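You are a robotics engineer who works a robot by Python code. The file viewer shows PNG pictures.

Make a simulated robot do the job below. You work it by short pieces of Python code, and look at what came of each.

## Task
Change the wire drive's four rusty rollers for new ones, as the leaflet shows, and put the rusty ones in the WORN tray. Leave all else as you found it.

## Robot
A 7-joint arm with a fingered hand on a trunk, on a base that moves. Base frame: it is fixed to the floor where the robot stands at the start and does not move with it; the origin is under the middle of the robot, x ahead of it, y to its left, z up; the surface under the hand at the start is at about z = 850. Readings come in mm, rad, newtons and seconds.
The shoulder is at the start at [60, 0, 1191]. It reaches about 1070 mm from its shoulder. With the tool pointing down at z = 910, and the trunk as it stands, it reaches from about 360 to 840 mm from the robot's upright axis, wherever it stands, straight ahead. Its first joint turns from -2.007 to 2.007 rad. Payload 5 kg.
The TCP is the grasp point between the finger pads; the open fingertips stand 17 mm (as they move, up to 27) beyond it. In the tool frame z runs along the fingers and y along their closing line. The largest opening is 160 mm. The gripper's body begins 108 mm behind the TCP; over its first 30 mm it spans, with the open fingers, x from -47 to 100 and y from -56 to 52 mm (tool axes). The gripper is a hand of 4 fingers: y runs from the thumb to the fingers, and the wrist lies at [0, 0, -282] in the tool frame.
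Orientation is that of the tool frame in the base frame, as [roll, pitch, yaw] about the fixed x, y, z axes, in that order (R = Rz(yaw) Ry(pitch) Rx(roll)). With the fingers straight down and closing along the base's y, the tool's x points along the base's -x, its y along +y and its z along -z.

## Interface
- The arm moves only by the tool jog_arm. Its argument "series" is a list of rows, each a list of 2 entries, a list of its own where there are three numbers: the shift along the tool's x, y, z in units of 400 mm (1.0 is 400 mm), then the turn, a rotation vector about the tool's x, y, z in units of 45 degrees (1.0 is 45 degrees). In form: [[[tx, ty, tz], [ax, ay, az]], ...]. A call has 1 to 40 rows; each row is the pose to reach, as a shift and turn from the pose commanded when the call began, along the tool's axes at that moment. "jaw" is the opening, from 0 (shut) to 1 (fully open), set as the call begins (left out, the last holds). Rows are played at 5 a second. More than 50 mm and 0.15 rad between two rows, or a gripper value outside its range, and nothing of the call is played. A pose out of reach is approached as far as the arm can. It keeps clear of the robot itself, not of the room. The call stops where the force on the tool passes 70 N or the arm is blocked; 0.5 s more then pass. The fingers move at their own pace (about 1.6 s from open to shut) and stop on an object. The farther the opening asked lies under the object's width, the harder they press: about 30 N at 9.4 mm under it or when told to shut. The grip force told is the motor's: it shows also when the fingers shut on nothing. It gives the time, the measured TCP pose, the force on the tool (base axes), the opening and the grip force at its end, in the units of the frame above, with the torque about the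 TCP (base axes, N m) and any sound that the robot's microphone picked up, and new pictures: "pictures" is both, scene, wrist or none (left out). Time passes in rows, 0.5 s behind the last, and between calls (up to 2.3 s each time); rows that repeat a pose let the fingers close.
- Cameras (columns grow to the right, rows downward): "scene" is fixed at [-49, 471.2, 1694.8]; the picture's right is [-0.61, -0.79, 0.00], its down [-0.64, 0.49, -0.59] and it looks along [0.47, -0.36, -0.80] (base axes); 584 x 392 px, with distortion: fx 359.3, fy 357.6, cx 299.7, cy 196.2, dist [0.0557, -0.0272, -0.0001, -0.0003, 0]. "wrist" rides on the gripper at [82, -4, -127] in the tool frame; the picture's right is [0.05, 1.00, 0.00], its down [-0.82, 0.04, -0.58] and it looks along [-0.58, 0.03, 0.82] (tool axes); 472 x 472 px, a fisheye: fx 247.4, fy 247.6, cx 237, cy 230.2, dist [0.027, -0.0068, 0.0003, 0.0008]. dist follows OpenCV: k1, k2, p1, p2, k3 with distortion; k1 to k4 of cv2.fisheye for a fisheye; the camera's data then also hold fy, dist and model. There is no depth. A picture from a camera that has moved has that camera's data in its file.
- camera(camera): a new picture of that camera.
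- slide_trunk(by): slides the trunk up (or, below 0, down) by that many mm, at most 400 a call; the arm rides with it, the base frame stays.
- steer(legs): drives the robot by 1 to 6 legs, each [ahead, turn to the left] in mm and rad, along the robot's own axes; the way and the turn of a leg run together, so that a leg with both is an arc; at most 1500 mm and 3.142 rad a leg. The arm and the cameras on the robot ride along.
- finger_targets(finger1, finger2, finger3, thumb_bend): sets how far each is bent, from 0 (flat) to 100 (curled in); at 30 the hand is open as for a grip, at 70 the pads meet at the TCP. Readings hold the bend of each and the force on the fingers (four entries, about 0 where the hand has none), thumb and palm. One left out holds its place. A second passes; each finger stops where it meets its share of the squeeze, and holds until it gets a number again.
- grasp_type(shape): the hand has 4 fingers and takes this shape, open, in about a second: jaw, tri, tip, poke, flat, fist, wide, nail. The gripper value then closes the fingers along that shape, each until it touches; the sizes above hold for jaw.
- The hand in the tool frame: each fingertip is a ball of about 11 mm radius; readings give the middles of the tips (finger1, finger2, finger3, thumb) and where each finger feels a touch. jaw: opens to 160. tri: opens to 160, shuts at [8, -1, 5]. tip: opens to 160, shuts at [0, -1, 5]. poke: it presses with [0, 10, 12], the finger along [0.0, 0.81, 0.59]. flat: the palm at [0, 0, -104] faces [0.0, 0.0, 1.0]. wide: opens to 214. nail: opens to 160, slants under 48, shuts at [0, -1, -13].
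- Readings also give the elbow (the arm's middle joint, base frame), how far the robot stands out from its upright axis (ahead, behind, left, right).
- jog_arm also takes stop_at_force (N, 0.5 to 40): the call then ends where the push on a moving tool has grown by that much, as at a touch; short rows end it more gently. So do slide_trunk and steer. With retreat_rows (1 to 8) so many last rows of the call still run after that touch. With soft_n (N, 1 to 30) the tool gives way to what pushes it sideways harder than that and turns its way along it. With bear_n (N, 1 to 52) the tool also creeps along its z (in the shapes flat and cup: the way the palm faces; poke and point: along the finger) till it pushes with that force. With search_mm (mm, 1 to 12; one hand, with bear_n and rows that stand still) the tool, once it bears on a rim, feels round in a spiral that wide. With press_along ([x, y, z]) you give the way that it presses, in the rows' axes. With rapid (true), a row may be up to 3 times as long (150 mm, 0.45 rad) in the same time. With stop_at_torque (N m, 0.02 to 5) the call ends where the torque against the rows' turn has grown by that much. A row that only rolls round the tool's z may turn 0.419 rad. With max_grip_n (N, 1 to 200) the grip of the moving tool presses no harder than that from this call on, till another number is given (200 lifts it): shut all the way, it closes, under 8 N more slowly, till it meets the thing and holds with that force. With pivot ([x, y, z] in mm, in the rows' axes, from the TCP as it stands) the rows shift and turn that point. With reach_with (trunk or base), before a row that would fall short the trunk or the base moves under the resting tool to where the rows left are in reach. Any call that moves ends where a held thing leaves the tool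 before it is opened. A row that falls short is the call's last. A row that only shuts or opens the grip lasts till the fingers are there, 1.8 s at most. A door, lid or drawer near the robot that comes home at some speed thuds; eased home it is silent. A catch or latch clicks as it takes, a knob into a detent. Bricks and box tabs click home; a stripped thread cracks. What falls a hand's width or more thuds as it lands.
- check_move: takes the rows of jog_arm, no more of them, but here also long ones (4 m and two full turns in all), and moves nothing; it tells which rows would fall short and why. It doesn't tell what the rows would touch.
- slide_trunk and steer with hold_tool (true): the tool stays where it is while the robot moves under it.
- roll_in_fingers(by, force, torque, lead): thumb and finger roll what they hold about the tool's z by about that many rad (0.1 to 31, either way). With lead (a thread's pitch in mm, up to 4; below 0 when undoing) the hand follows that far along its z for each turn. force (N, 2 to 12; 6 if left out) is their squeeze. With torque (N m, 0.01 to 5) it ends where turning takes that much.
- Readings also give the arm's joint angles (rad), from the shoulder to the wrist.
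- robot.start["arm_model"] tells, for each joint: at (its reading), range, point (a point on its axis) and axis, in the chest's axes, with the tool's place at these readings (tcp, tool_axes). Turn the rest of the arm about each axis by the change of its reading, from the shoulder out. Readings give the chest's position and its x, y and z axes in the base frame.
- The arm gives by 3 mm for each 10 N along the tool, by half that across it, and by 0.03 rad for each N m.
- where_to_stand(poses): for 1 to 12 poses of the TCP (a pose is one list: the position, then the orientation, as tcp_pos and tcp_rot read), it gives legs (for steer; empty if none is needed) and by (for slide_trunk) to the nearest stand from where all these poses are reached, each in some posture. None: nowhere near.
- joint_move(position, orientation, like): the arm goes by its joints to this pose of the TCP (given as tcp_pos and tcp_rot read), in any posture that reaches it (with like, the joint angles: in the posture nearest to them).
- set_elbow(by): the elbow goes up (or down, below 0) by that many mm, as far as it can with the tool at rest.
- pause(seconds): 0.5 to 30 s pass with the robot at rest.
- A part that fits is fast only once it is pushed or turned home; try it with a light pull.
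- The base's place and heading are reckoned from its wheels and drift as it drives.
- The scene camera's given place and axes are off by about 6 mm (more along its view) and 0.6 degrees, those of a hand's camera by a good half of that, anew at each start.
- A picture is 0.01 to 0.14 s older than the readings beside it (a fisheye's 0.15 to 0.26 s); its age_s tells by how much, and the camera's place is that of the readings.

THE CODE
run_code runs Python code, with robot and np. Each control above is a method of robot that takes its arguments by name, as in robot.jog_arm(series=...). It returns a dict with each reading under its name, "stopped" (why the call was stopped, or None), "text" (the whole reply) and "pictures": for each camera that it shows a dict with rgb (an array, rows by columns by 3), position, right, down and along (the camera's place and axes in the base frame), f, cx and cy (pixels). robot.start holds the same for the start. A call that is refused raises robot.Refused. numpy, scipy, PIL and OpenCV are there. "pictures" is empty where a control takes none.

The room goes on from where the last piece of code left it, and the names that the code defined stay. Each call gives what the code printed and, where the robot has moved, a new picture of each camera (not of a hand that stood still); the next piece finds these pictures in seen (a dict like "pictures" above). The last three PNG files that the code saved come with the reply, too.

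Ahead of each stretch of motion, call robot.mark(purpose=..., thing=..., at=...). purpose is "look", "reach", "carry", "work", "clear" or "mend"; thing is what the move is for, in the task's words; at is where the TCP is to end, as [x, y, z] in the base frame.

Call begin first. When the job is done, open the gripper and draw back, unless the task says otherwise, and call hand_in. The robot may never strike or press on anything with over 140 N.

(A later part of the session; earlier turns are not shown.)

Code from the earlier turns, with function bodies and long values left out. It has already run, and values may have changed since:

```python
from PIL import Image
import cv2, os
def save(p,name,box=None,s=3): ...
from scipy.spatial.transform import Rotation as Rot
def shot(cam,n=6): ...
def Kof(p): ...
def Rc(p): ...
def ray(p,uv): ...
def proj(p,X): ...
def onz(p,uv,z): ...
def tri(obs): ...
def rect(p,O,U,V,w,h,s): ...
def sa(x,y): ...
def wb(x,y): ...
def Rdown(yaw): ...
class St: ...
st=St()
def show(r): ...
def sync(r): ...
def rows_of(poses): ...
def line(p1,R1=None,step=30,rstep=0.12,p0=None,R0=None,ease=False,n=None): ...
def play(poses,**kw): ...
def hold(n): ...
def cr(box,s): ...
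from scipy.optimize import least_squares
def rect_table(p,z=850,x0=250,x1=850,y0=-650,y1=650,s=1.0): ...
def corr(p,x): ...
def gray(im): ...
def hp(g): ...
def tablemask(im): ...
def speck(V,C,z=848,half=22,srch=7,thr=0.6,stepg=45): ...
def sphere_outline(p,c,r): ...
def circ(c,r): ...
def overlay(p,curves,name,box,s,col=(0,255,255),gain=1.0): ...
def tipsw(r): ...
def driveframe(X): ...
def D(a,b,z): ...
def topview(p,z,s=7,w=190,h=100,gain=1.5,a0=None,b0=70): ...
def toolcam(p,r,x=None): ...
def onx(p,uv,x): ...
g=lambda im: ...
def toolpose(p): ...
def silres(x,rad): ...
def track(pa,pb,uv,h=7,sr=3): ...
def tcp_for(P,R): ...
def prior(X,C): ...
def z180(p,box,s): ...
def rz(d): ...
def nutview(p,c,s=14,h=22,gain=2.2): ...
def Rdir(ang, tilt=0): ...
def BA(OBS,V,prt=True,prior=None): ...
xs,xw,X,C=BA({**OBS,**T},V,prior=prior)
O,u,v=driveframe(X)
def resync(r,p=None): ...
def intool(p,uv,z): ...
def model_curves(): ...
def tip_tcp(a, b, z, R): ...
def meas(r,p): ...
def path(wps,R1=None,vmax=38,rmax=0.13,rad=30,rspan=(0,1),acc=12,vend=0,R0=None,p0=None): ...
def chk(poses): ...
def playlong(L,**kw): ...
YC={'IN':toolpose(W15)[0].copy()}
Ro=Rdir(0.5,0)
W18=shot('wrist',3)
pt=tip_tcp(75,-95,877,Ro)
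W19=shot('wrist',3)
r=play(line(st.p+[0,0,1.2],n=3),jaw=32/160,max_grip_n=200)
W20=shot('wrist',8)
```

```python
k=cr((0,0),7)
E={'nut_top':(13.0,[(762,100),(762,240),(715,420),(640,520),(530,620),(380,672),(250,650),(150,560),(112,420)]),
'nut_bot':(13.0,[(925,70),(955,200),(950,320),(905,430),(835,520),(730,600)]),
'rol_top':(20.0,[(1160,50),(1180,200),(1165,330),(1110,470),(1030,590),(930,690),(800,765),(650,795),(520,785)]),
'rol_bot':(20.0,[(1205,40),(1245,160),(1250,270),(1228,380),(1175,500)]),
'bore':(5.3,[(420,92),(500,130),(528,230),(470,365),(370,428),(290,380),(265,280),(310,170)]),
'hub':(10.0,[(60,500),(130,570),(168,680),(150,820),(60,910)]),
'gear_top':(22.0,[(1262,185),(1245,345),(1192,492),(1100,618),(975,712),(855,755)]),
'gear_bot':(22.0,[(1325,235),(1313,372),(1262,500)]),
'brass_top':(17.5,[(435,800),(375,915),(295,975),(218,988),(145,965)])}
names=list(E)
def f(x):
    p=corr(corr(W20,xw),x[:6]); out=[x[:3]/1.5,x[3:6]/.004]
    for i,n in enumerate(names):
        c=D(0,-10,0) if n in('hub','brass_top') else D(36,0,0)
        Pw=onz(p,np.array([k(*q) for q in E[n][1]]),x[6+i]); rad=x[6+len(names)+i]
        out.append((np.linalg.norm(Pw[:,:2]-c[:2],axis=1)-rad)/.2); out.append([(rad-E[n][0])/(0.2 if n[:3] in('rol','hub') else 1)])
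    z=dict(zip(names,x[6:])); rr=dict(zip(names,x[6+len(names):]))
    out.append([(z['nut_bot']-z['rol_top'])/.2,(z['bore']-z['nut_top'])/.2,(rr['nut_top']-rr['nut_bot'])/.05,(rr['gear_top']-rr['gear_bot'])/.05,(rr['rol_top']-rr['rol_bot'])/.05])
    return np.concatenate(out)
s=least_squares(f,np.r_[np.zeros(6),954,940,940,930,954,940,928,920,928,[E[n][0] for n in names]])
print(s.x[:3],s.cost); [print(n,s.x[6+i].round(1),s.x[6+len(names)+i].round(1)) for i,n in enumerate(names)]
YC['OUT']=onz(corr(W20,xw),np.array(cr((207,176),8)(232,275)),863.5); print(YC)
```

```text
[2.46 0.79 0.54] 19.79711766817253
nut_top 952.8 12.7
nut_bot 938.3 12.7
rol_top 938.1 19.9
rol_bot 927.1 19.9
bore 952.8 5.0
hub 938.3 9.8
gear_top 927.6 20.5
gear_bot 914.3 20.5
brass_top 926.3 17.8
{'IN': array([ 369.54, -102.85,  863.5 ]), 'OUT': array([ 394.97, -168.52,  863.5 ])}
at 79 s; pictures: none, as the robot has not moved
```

```python
Rg=Rdir(65,2)
pb=tip_tcp(36,0,977,Rg)
robot.mark(purpose='reach',thing='black nut on the OUT drive roller',at=list(map(float,tip_tcp(36,0,959,Rg))))
L=path([[st.p[0],st.p[1],995],[pb[0],pb[1],995],pb],Rg,rad=40,rspan=(0.42,0.97),rmax=0.14,vmax=32,acc=9)
r=play(L+[L[-1]]*3); print(r['fingertips'])
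W21=shot('wrist',4); overlay(corr(W21,xw),model_curves(),'a.png',(140,80,340,270),7,gain=1.5); print(toolpose(W21)[0],st.p)
```

```text
t 82.4 pos [ 473.5 -109.8  975.7] rpy [  2.04   0.11 -99.96] F [-0.6 -1.4 -0.4] T [-0.02  0.    0.  ] w 32.8 gf 0.0 ff [0.0, 0.1, 0.0, 0.1, 0.0, 0.1] stop None
   | mean force: [0.02, -0.08, 0.22]
   | joints allow a turn about the tool's z of: [5.411, -3.316]
[[30.0, 125.3, -15.0], [0.3, 27.3, 5.7], [-30.2, 122.9, -12.8], [0.3, -28.1, 3.5]]
[ 471.7  -109.47  975.9 ] [ 474.09 -108.6   977.  ]
at 82 s; pictures: scene, wrist, a.png
```

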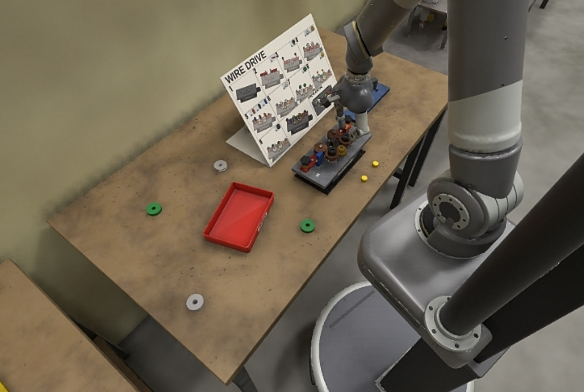

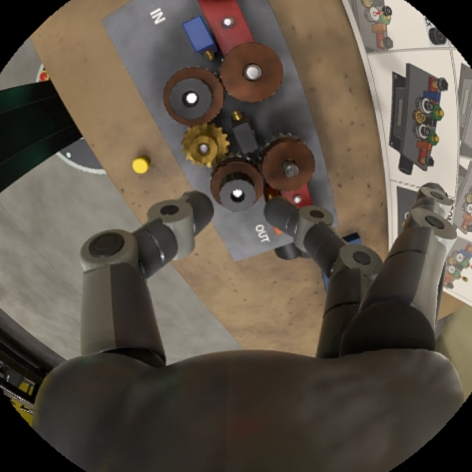

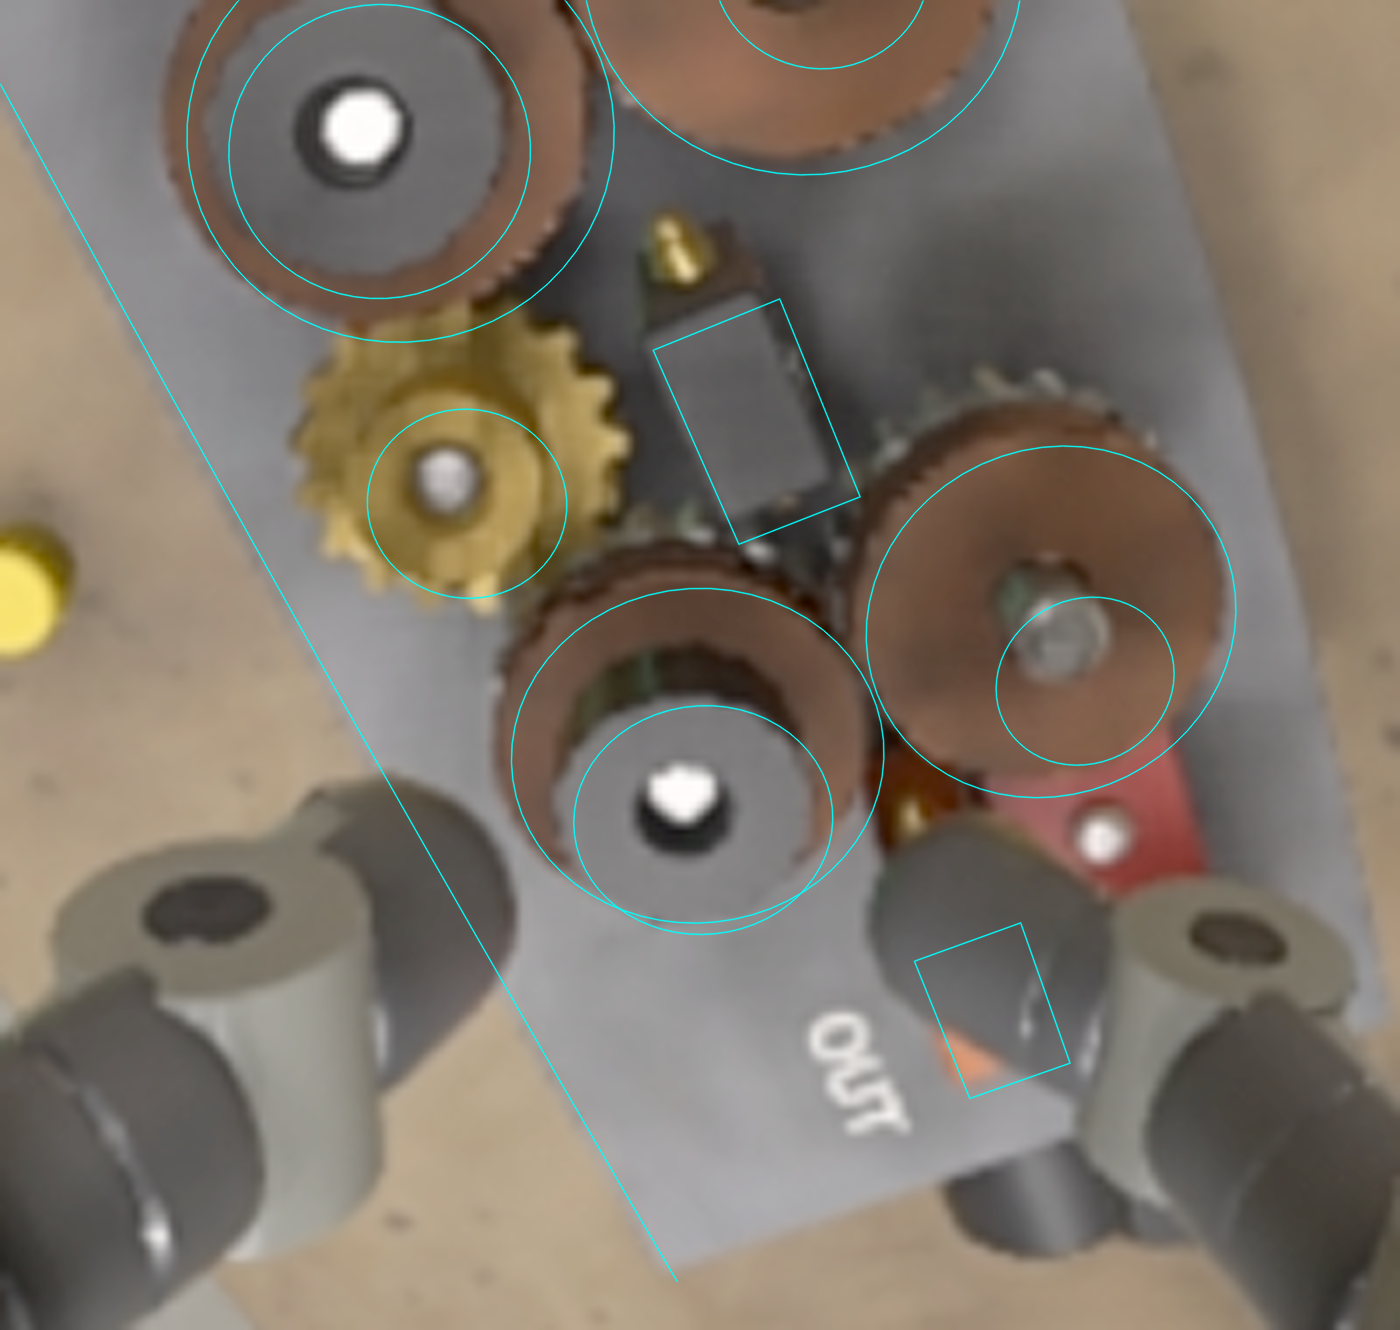

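```python
def KP(n):
    return {'nutI':D(-36.1,0,953.9),'nutO':D(36.1,0,953.9),'hub':D(0,-10,939.6),'pinI':D(-36,41,948.5),'pinO':D(36,41,948.5),'IN':X['IN'],'OUT':X['OUT'],'pON':X['pON'],'pIN':X['pIN'],'yelI':D(-36,41,954.3),'yelO':D(36,41,954.3),
    'shI':D(-36.1,0,948),'shO':D(36.1,0,948)}[n] if isinstance(n,str) else D(*n)
def locate(p,picks,k=None,prt=True):
    p0=corr(p,xw); P=np.array([KP(n) for n in picks]); uv=np.array([(k(*q) if k else q) for q in picks.values()])
    def f(x): return np.r_[((proj(corr(p0,x),P)-uv)/.35).ravel(),x[:3]/2,x[3:]/.003]
    s=least_squares(f,np.zeros(6)); pc=corr(p0,s.x)
    # true tool pose from the refined camera
    Rt=toolpose(p)[1]; tp=toolpose(p)[0]; dR=Rot.from_matrix(Rc(pc)@Rc(p0).T)
    R=dR*Rt; T=pc['position']+dR.apply(tp-p0['position'])
    if prt: print('res',np.round(proj(pc,P)-uv,1).tolist(),'\ntool',T,'drive uv',np.array([(T-O)@u,(T-O)@v]),'pic',tp,'true-cmd',T-st.p,'rpy',(R*Rdown(0).inv()).as_euler('xyz',degrees=True))
    return T,R,pc
T,R,pc=locate(W21,{'nutI':(353,133),'nutO':(684,810),'hub':(446,487),'OUT':(857,1074),'pON':(674,1270),(-10,14.3,954):(648,332),(10,26.3,954):(829,478)},cr((140,80),7))
print('pinO height guess',[(z,(lambda q:np.array([(q-O)@u,(q-O)@v]))(onz(pc,np.array(cr((140,80),7)(1058,640)),z))) for z in(946,948,950,952)])
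off=T-st.p
```

```text
res [[0.3, 0.2], [0.5, -0.1], [0.4, 0.3], [-0.0, -0.0], [-1.0, -0.3], [-2.2, -0.1], [1.8, -0.1]] 
tool [ 473.09 -111.41  976.02] drive uv [38.49 -1.61] pic [ 471.7  -109.47  975.9 ] true-cmd [-1.01 -2.81 -0.98] rpy [   1.95    0.09 -100.  ]
pinO height guess [(946, array([36.9 , 40.78])), (948, array([35.96, 40.61])), (950, array([35.01, 40.43])), (952, array([34.07, 40.26]))]
at 82 s; pictures: none, as the robot has not moved
```

```python
st.p=T.copy()   # from here on track the command in the drive's own frame
def tipO(z,R,a=36.1,b=0): return tip_tcp(a,b,z,R)
p1=tipO(965,Rg); p2=tipO(958.3,Rg)
r=play(line(p1,step=4)+line(p2,p0=p1,step=1.3)+[(p2,Rg)]*2,stop_at_force=3); print(r['fingertips'])
W22=shot('wrist',3); save(g(W22['rgb']),'a.png',(160,120,340,280),7)
```

```text
t 85.5 pos [ 474.9 -107.8  960. ] rpy [   2.15    0.06 -100.02] F [ 1.2 -0.3  2.7] T [-0.02 -0.05  0.01] w 31.1 gf 0.1 ff [0.0, 1.8, 0.0, 0.0, 0.0, 0.0] stop stopped in row 11: the force on the tool changed by as much as was asked; the commanded pose now lies on the row's line, as far along as the tool got
   | mean force: [0.12, -0.19, 2.57]
   | touch: [-, [4.3, 25.0, 19.1], -, -]
   | joints allow a turn about the tool's z of: [5.236, -3.491]
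   | stopped in row 11: the force on the tool changed by as much as was asked; the commanded pose now lies on the row's line, as far along as the tool got
[[30.0, 125.3, -15.0], [0.4, 25.8, 7.3], [-30.2, 122.9, -12.8], [0.3, -28.1, 3.5]]
at 86 s; pictures: scene, wrist, a.png
```

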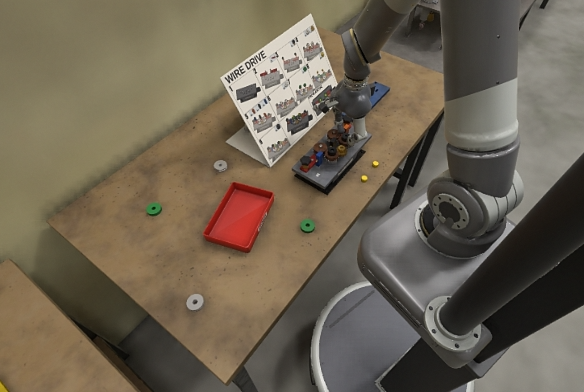

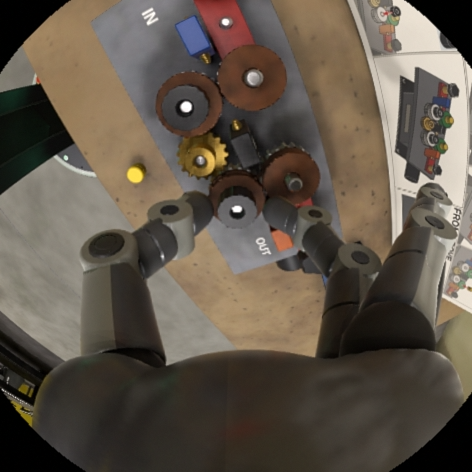

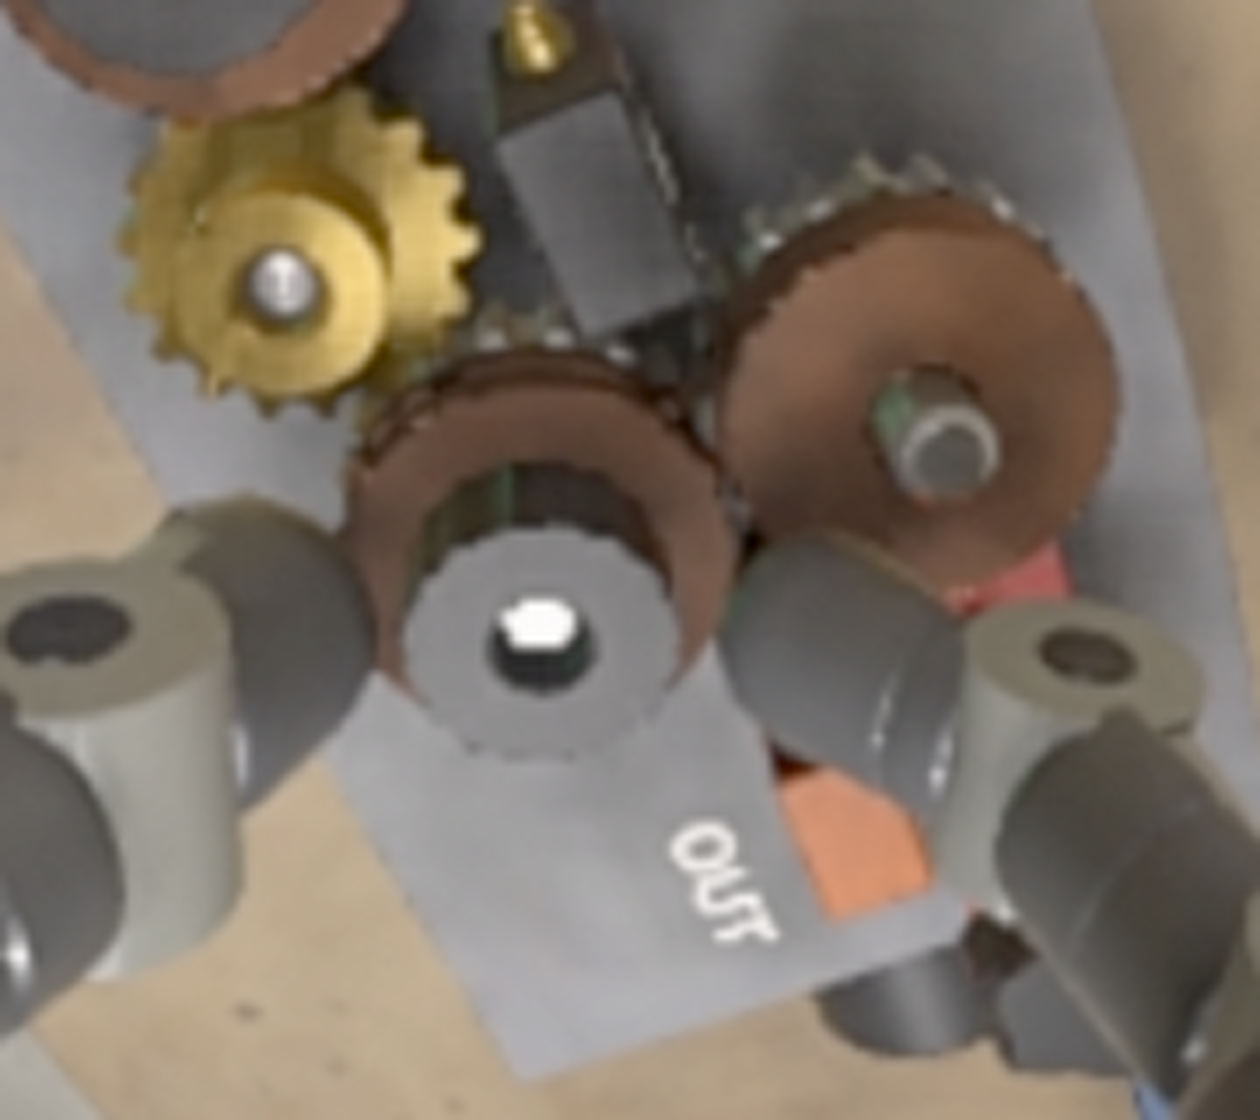

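```python
def play(poses,quiet=False,**kw):
    p0,R0=st.p.copy(),st.R; m0=np.array(st.last['tcp_pos'],float)
    r=robot.jog_arm(series=rows_of(poses),**kw)
    if kw.get('bear_n') or kw.get('soft_n'): sync(r)
    elif r['stopped']:
        m=np.array(r['tcp_pos'],float); Rm_=Rot.from_euler('xyz',r['tcp_rot']); best=None; prev=(p0,R0)
        for q in poses:
            for c in line(q[0],q[1],p0=prev[0],R0=prev[1],n=10):
                e=np.linalg.norm(c[0]-m)**2+(100*(c[1].inv()*Rm_).magnitude())**2
                if best is None or e<best[0]: best=(e,c)
            prev=q
        st.p,st.R=best[1]
    else: st.p,st.R=poses[-1][0].copy(),poses[-1][1]
    if quiet:
        st.last=r; print('t',r['time_s'],'pos',np.array(r['tcp_pos']),'F',np.array(r['contact_force']),'Tz',r['ft_torque'][2],'w',r['width'],'ff',r['finger forces'],r.get('touch'),r['stopped'],[l for l in r['text'].split('\n') if 'heard' in l])
    else: show(r)
    return r
st.p=np.array([p2[0],p2[1],960.0]); st.R=Rg
robot.mark(purpose='work',thing='black nut on the OUT drive roller',at=list(map(float,tipO(960,Rg))))
def arc(a0,a1,z0,z1,n,a=36.1,tilt=2,dxy=(0,0,0),ease=True):
    out=[]
    for t in np.arange(1,n+1)/n:
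        s=0.5*t+0.5*t*t*(3-2*t) if ease else t
        R=Rdir(a0+(a1-a0)*s,tilt); out.append((tip_tcp(a,0,z0+(z1-z0)*s,R)+dxy,R))
    return out
r=play([(tipO(960.3,Rg),Rg)]*4,jaw=15/160,max_grip_n=20); print(r['fingertips'])
W23=shot('wrist',3)
r=play(arc(65,80,960.3,960.3,4),stop_at_torque=0.5)
if not r['stopped']: r=play(arc(80,120,960.3,960.5,8),stop_at_torque=0.5)
W24=shot('wrist',3); save(g(W23['rgb']),'a.png',(180,150,300,260),8); save(g(W24['rgb']),'b.png',(160,120,340,280),7)
```

```text
t 87.4 pos [ 474.2 -106.7  959.2] rpy [  2.1    0.   -99.73] F [-0.8  1.2 -0.8] T [0.   0.01 0.09] w 22.5 gf 19.8 ff [0.0, 17.6, 0.0, 0.0, 18.3, 0.0] stop None
   | mean force: [-0.75, 0.26, 0.07]
   | touch: [-, [-0.8, 13.1, 6.3], -, [1.3, -13.0, 3.4]]
   | joints allow a turn about the tool's z of: [5.236, -3.491]
[[29.4, 99.8, 1.5], [0.4, 20.5, 6.1], [-29.8, 105.4, -0.5], [-0.3, -22.5, 3.2]]
t 89.0 pos [ 474.  -106.6  959.3] rpy [  2.21   0.   -85.29] F [-1.2 -0.1 -0.1] T [-0.01 -0.04 -0.24] w 21.8 gf 20.2 ff [0.0, 16.8, 0.0, 0.0, 17.7, 0.0] stop None
   | touch: [-, [0.5, 12.6, 6.0], -, [0.1, -13.0, 4.4]]
   | joints allow a turn about the tool's z of: [5.585, -3.142]
t 91.0 pos [ 473.9 -106.7  959.6] rpy [  2.1    0.06 -44.72] F [-0.8 -0.3 -0.3] T [ 0.02  0.   -0.01] w 22.1 gf 20.0 ff [0.0, 16.8, 0.0, 0.0, 17.3, 0.0] stop None
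   | touch: [-, [0.1, 11.5, 5.1], -, [-0.3, -12.6, 3.9]]
   | joints allow a turn about the tool's z of: [6.283, -2.443]
at 91 s; pictures: scene, wrist, a.png, b.png
```

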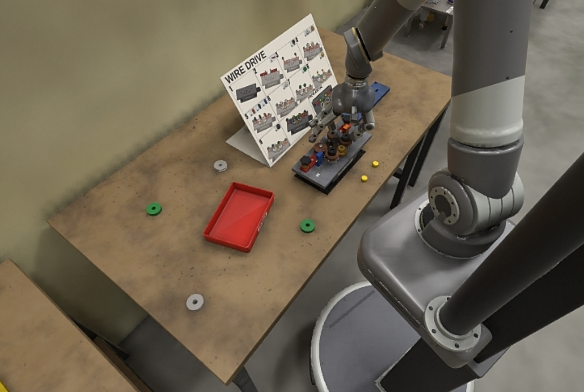

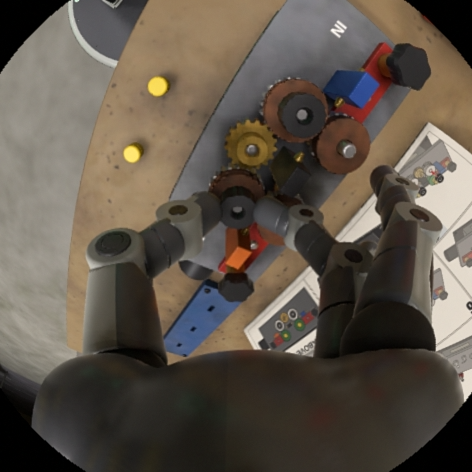

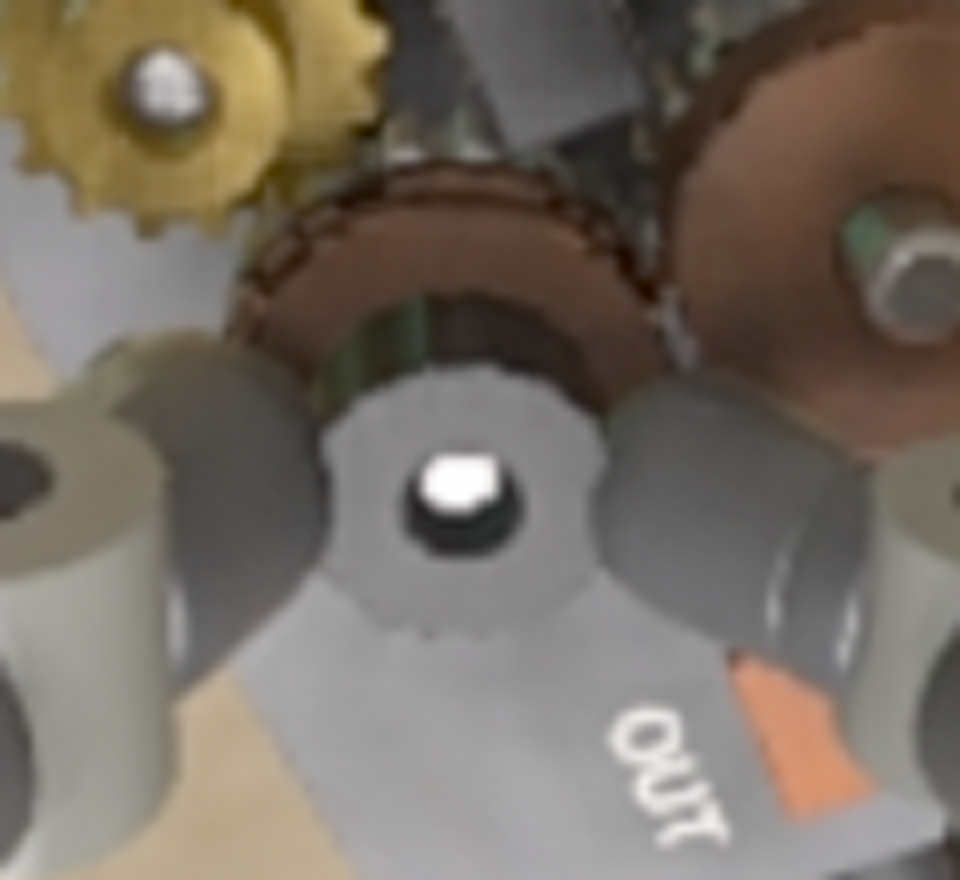

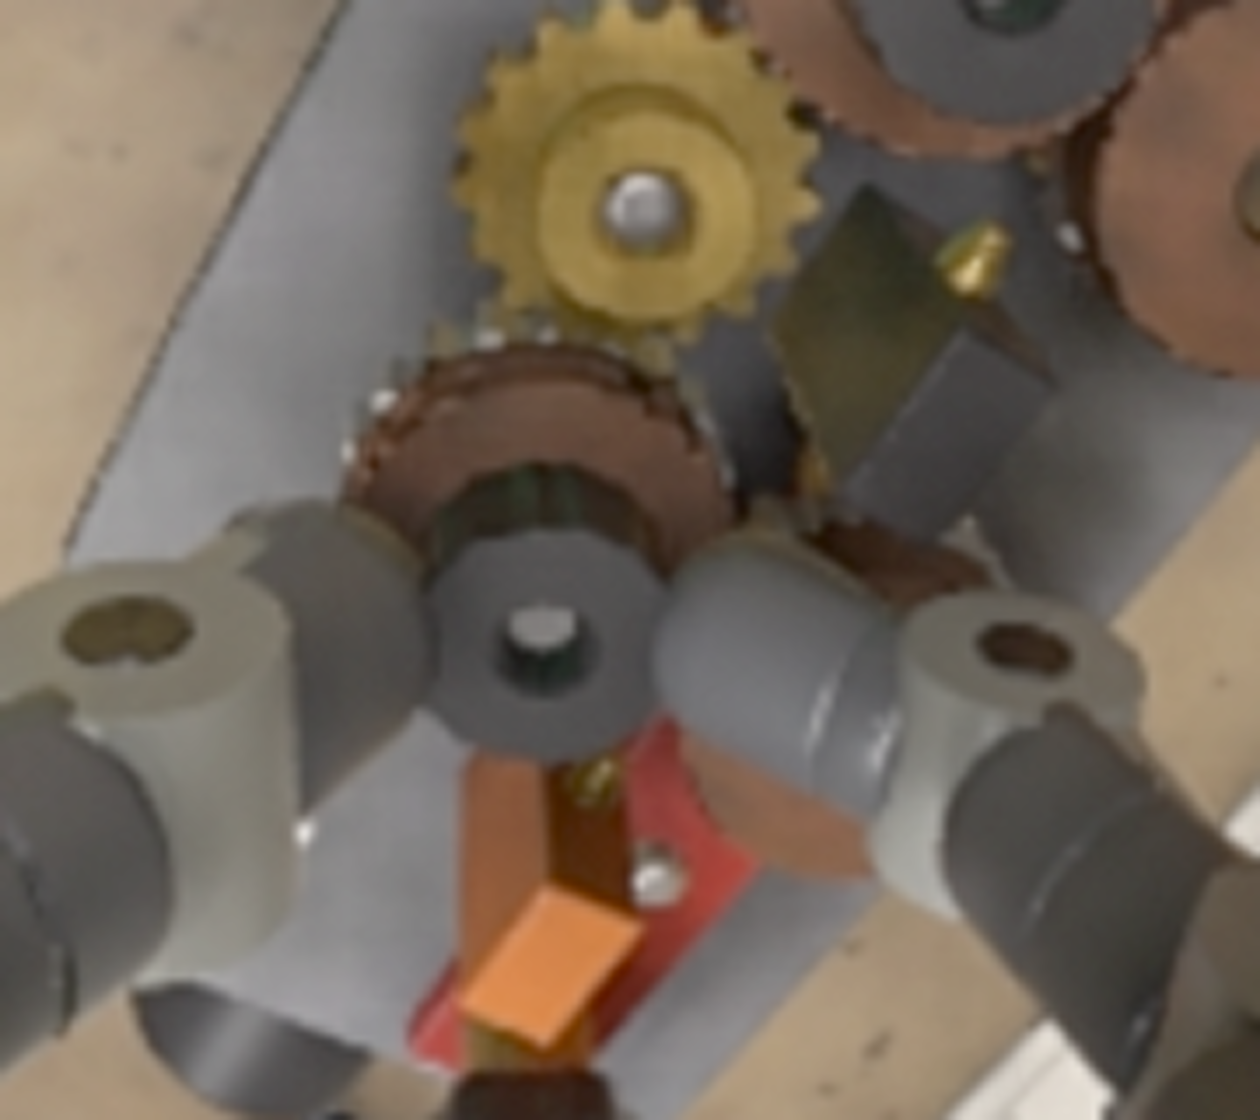

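```python
def stroke(a0,a1,z,dz=0,a=36.1,grip=16,jaw=17,opn=30.5,tilt=2,back_from=None,dxy=(0,0,0),n=8,**kw):
    bf=a1 if back_from is None else back_from
    zc=st.p[2]
    play(hold(1)+arc(bf,a0,zc,z,max(2,int(np.ceil(abs(bf-a0)/7))),a=a,tilt=tilt,dxy=dxy),jaw=opn/160,quiet=True)
    return play(hold(3)+arc(a0,a1,z,z+dz,max(2,int(np.ceil(abs(a1-a0)/7))),a=a,tilt=tilt,dxy=dxy),jaw=jaw/160,max_grip_n=grip,quiet=True,**kw)
r=play(line(st.p+[0,0,2.5],n=2)+[(st.p+[0,0,2.5],st.R)]*2,quiet=True); print(r['mean force'])
if r['mean force'][2]<-2:
    r=stroke(64,122,960.6,dz=2.0,back_from=120,stop_at_torque=0.45); print(r['fingertips'])
W25=shot('wrist',3); save(g(W25['rgb']),'a.png',(160,120,340,280),7)
```

```text
t 91.8 pos [ 474.  -107.7  960.7] F [-2.6  1.8 -4.6] Tz -0.01 w 21.8 ff [0.1, 15.7, 0.0, 0.0, 16.4, 0.0] [None, [-0.4, 12.3, 5.5], None, [-0.6, -13.1, 4.2]] None []
[-2.05, 1.01, -4.63]
t 95.1 pos [ 475.3 -108.7  960.9] F [-0.1  0.7  0. ] Tz -0.03 w 30.9 ff [0.1, 0.1, 0.1, 0.0, 0.0, 0.0] None None []
t 98.5 pos [ 473.1 -106.3  961.6] F [-0.9  0.  -0.4] Tz -0.04 w 21.7 ff [0.0, 12.9, 0.0, 0.0, 14.1, 0.0] [None, [-0.5, 12.7, 5.5], None, [-0.2, -12.8, 3.7]] None []
[[29.8, 99.4, 3.4], [-0.3, 18.5, 5.8], [-29.8, 98.5, 2.9], [-0.3, -23.0, 4.2]]
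at 99 s; pictures: scene, wrist, a.png
```

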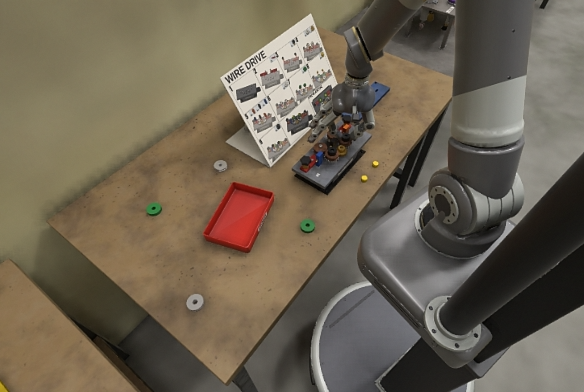

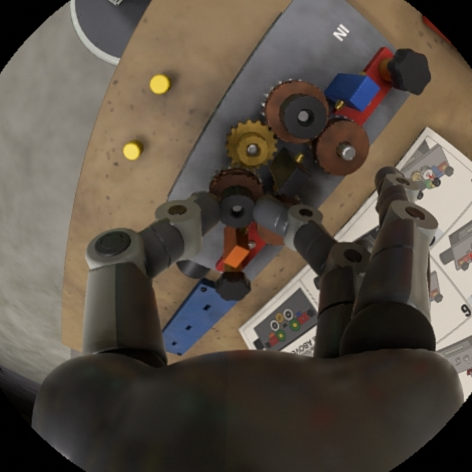

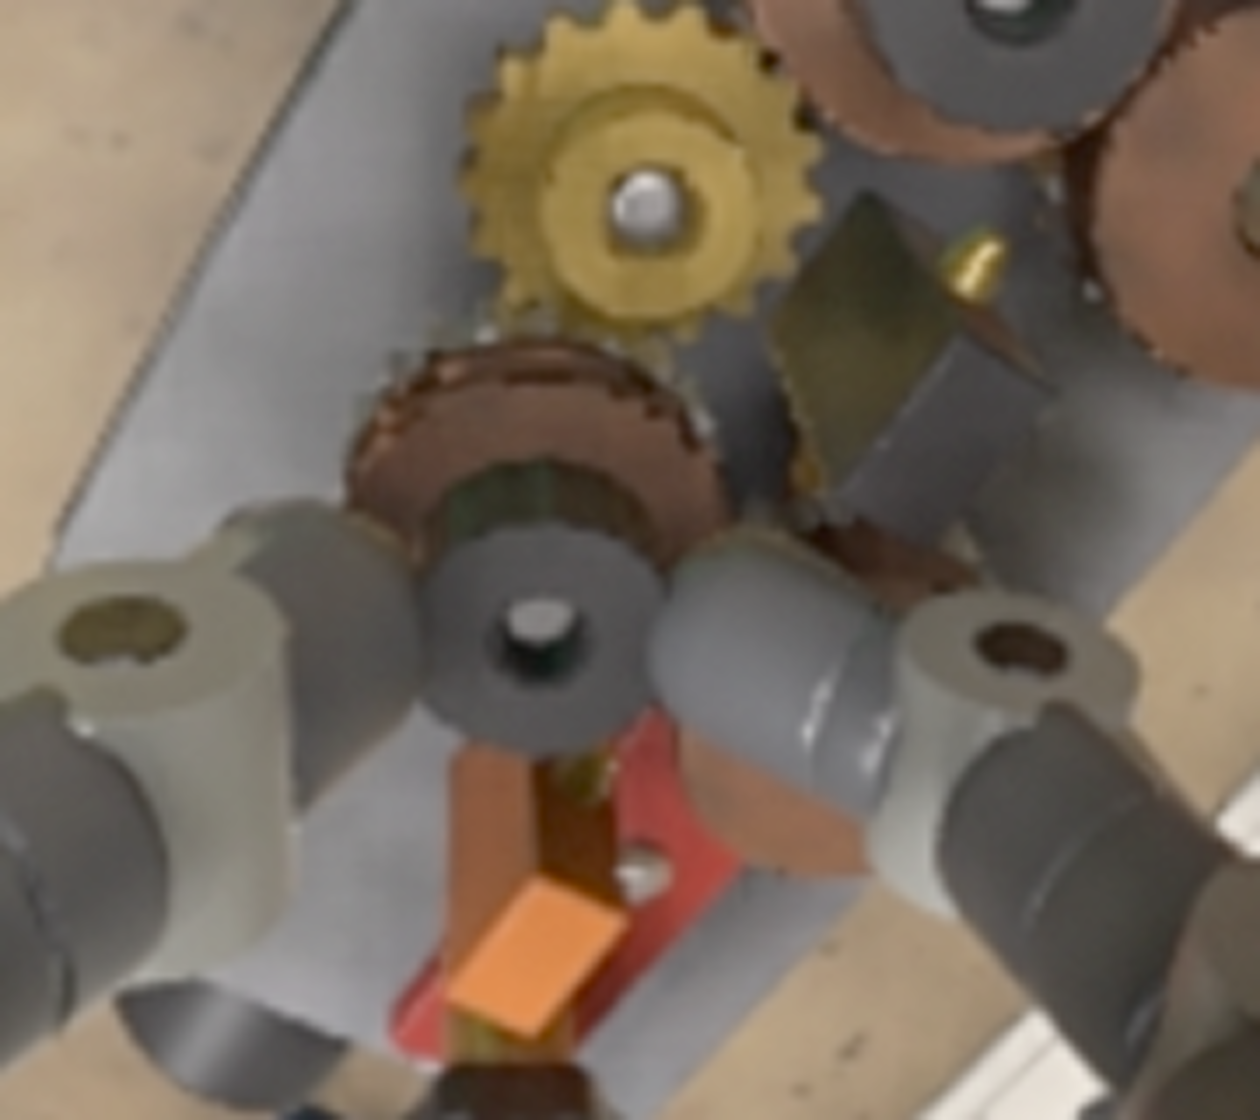

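```python
r=play(line(st.p+[0,0,4],n=3)+[(st.p+[0,0,4],st.R)]*2,quiet=True,stop_at_force=6); print(r.get('mean force'))
W26=shot('wrist',3); save(g(W26['rgb']),'a.png',(160,120,340,280),7)
```

```text
t 99.7 pos [ 473.3 -106.4  961.9] F [-1.9  0.5  0.3] Tz -0.02 w 21.5 ff [0.0, 11.8, 0.1, 0.0, 12.6, 0.1] [None, [0.3, 11.9, 6.0], None, [0.3, -12.8, 3.8]] stopped in row 3: the force on the tool changed by as much as was asked; the commanded pose now lies on the row's line, as far along as the tool got []
None
at 100 s; pictures: scene, wrist, a.png
```

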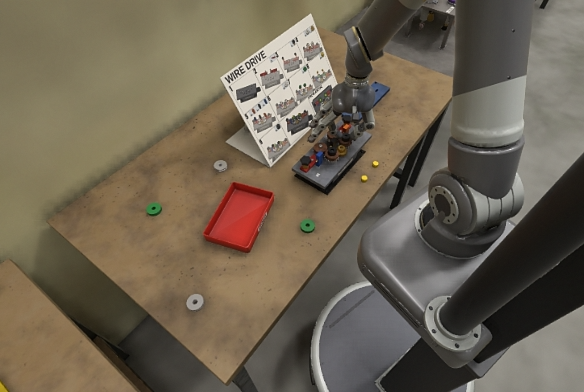

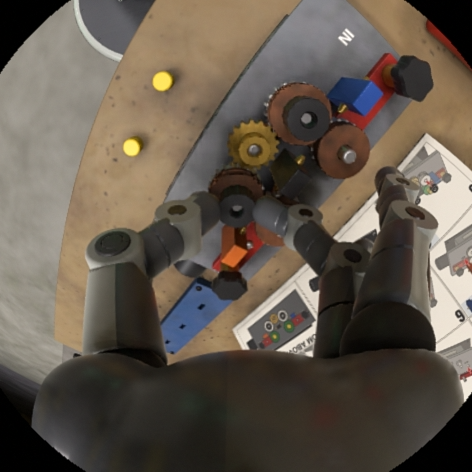

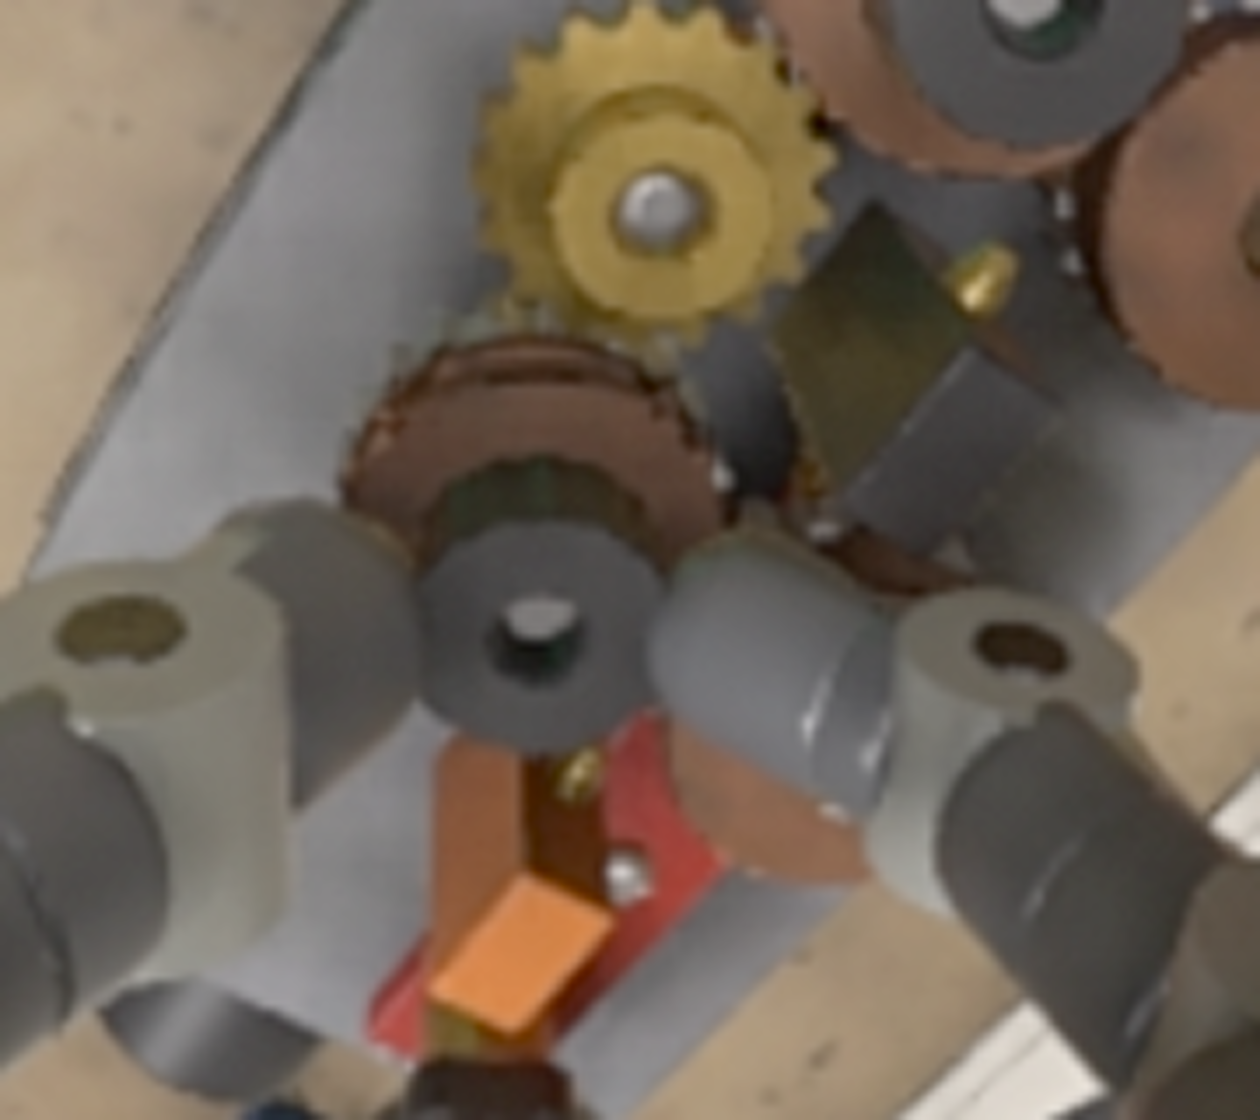

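```python
def stroke(a0,a1,z,dz=0,a=36.1,grip=16,jaw=17,opn=30.5,tilt=2,back_from=None,dxy=(0,0,0),pull=0,**kw):
    bf=a1 if back_from is None else back_from
    zc=st.p[2]
    play(hold(1)+arc(bf,a0,zc,z,max(2,int(np.ceil(abs(bf-a0)/7))),a=a,tilt=tilt,dxy=dxy),jaw=opn/160,quiet=True)
    L=hold(2)+arc(a0,a1,z,z+dz,max(2,int(np.ceil(abs(a1-a0)/7))),a=a,tilt=tilt,dxy=dxy)
    if pull: L+=[(L[-1][0]+[0,0,pull],L[-1][1])]*2
    return play(L,jaw=jaw/160,max_grip_n=grip,quiet=True,**kw)
z=960.8; nst=2
for i in range(4):
    r=stroke(64,123,z,dz=1.2,pull=2.2,back_from=122 if i==0 else 123); nst+=1; z+=0.3
    print('  stroke',nst,r.get('mean force'))
    if r['contact_force'][2]>-1.5: break
W27=shot('wrist',3); save(g(W27['rgb']),'a.png',(160,120,340,280),7)
```

```text
t 102.7 pos [ 475.  -107.7  960. ] F [-0.2 -0.6 -0.4] Tz -0.02 w 31.0 ff [0.0, 0.1, 0.0, 0.1, 0.1, 0.0] None None []
t 106.1 pos [ 474.5 -107.3  961.3] F [-0.7  0.1 -5.8] Tz -0.02 w 22.4 ff [0.0, 13.2, 0.0, 0.0, 13.5, 0.0] [None, [0.6, 12.6, 4.5], None, [-1.1, -13.4, 4.3]] None []
  stroke 3 None
t 109.5 pos [ 474.6 -107.2  960.3] F [-0.2 -0.1 -0.6] Tz -0.01 w 31.3 ff [0.1, 0.1, 0.0, 0.0, 0.0, 0.0] None None []
t 112.9 pos [ 475.3 -107.1  962.2] F [-1.2 -0.7 -6.6] Tz 0.01 w 22.7 ff [0.0, 11.3, 0.0, 0.0, 12.0, 0.0] [None, [1.7, 12.3, 4.9], None, [-1.0, -13.4, 3.8]] None []
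  stroke 4 None
t 116.7 pos [ 475.2 -107.3  962.3] F [ 0.5 -0.1  0.3] Tz -0.01 w 29.5 ff [0.1, 0.0, 0.1, 0.1, 0.0, 0.1] None None []
t 119.8 pos [ 474.8 -106.7  961.6] F [-0.8  1.  -3.3] Tz -0.03 w 20.8 ff [0.0, 10.6, 0.0, 0.1, 10.3, 0.1] [None, [1.1, 12.9, 5.8], None, [-0.6, -14.1, 4.1]] None []
  stroke 5 None
t 122.9 pos [ 476.  -107.8  960.5] F [ 0.1  0.7 -0.5] Tz -0.01 w 30.4 ff [0.0, 0.0, 0.0, 0.0, 0.0, 0.0] None None []
t 126.5 pos [ 474.2 -106.9  962.2] F [-1.5  2.6 -4.6] Tz -0.06 w 21.4 ff [0.0, 11.3, 0.1, 0.1, 11.8, 0.0] [None, [0.8, 12.8, 5.8], None, [-1.3, -13.3, 3.3]] None []
  stroke 6 None
at 127 s; pictures: scene, wrist, a.png
```

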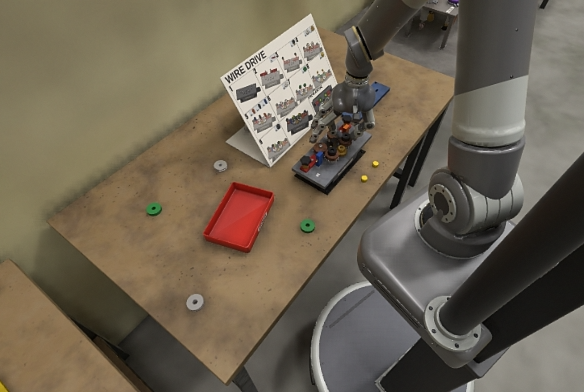

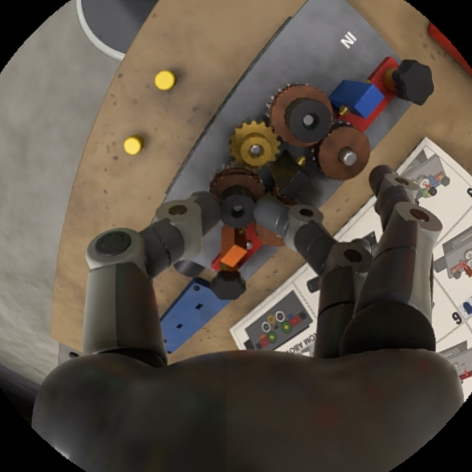

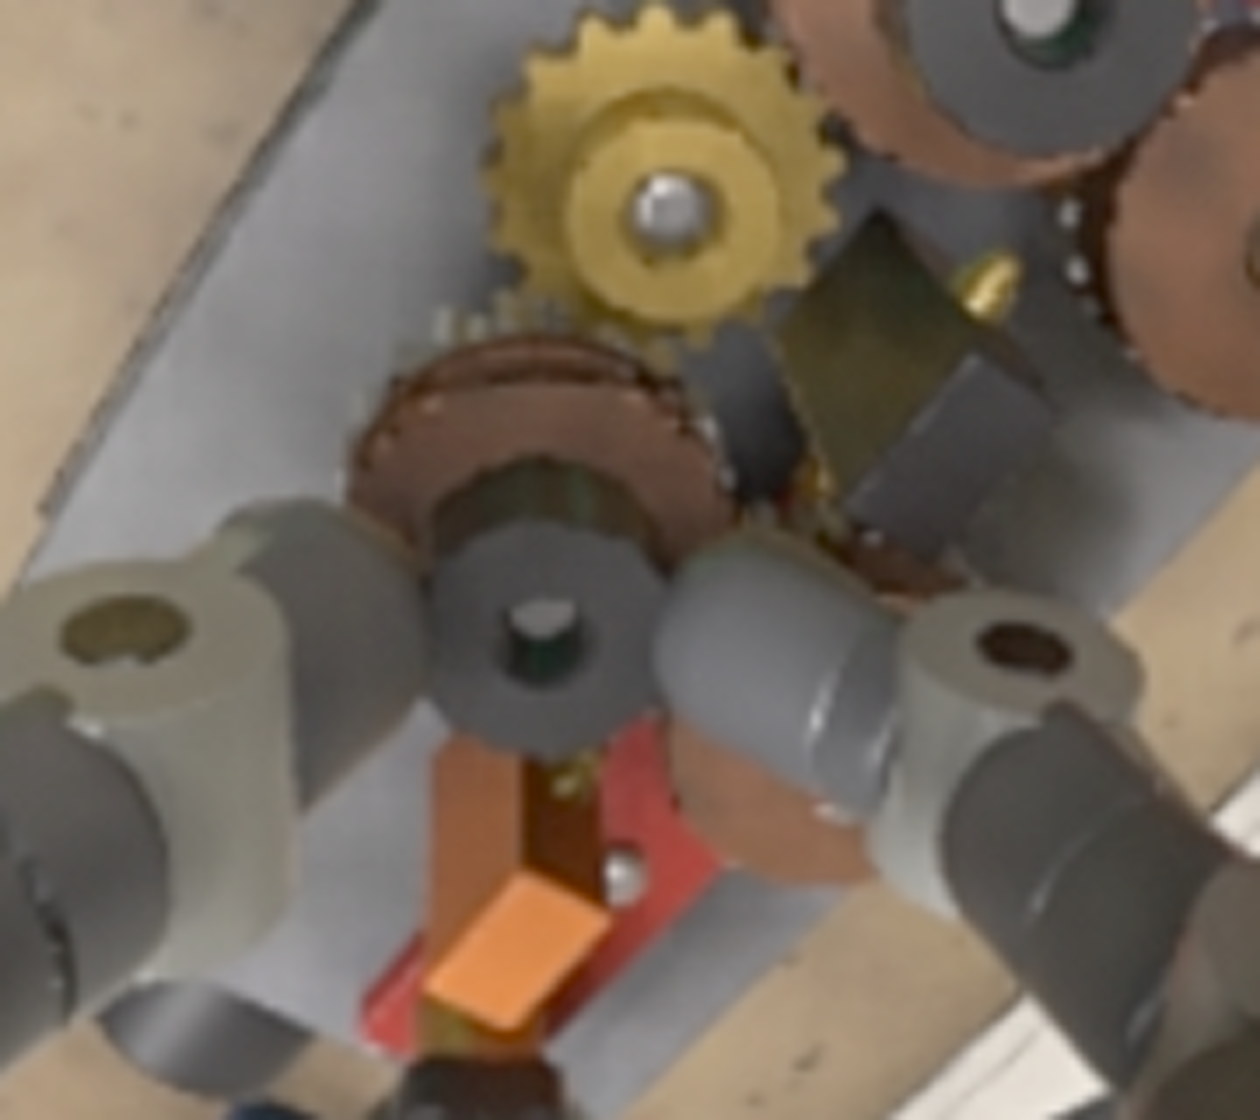

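```python
L=hold(1)+arc(123,65,st.p[2],961.3,9); r=play(L+[L[-1]]*2,jaw=30.5/160,quiet=True)
W28=shot('wrist',8)
def cz(p,box,s=12): return g(cv2.resize(p['rgb'][box[1]:box[3],box[0]:box[2]],None,fx=s,fy=s,interpolation=cv2.INTER_CUBIC))
Image.fromarray(np.hstack([cz(W22,(205,160,270,235)),cz(W28,(205,160,270,235))])).save('a.png')
```

```text
t 130.1 pos [ 476.  -106.9  960.8] F [-0.8 -0.5  1. ] Tz -0.01 w 29.8 ff [0.0, 0.1, 0.1, 0.0, 0.0, 0.1] None None []
at 130 s; pictures: scene, wrist, a.png
```

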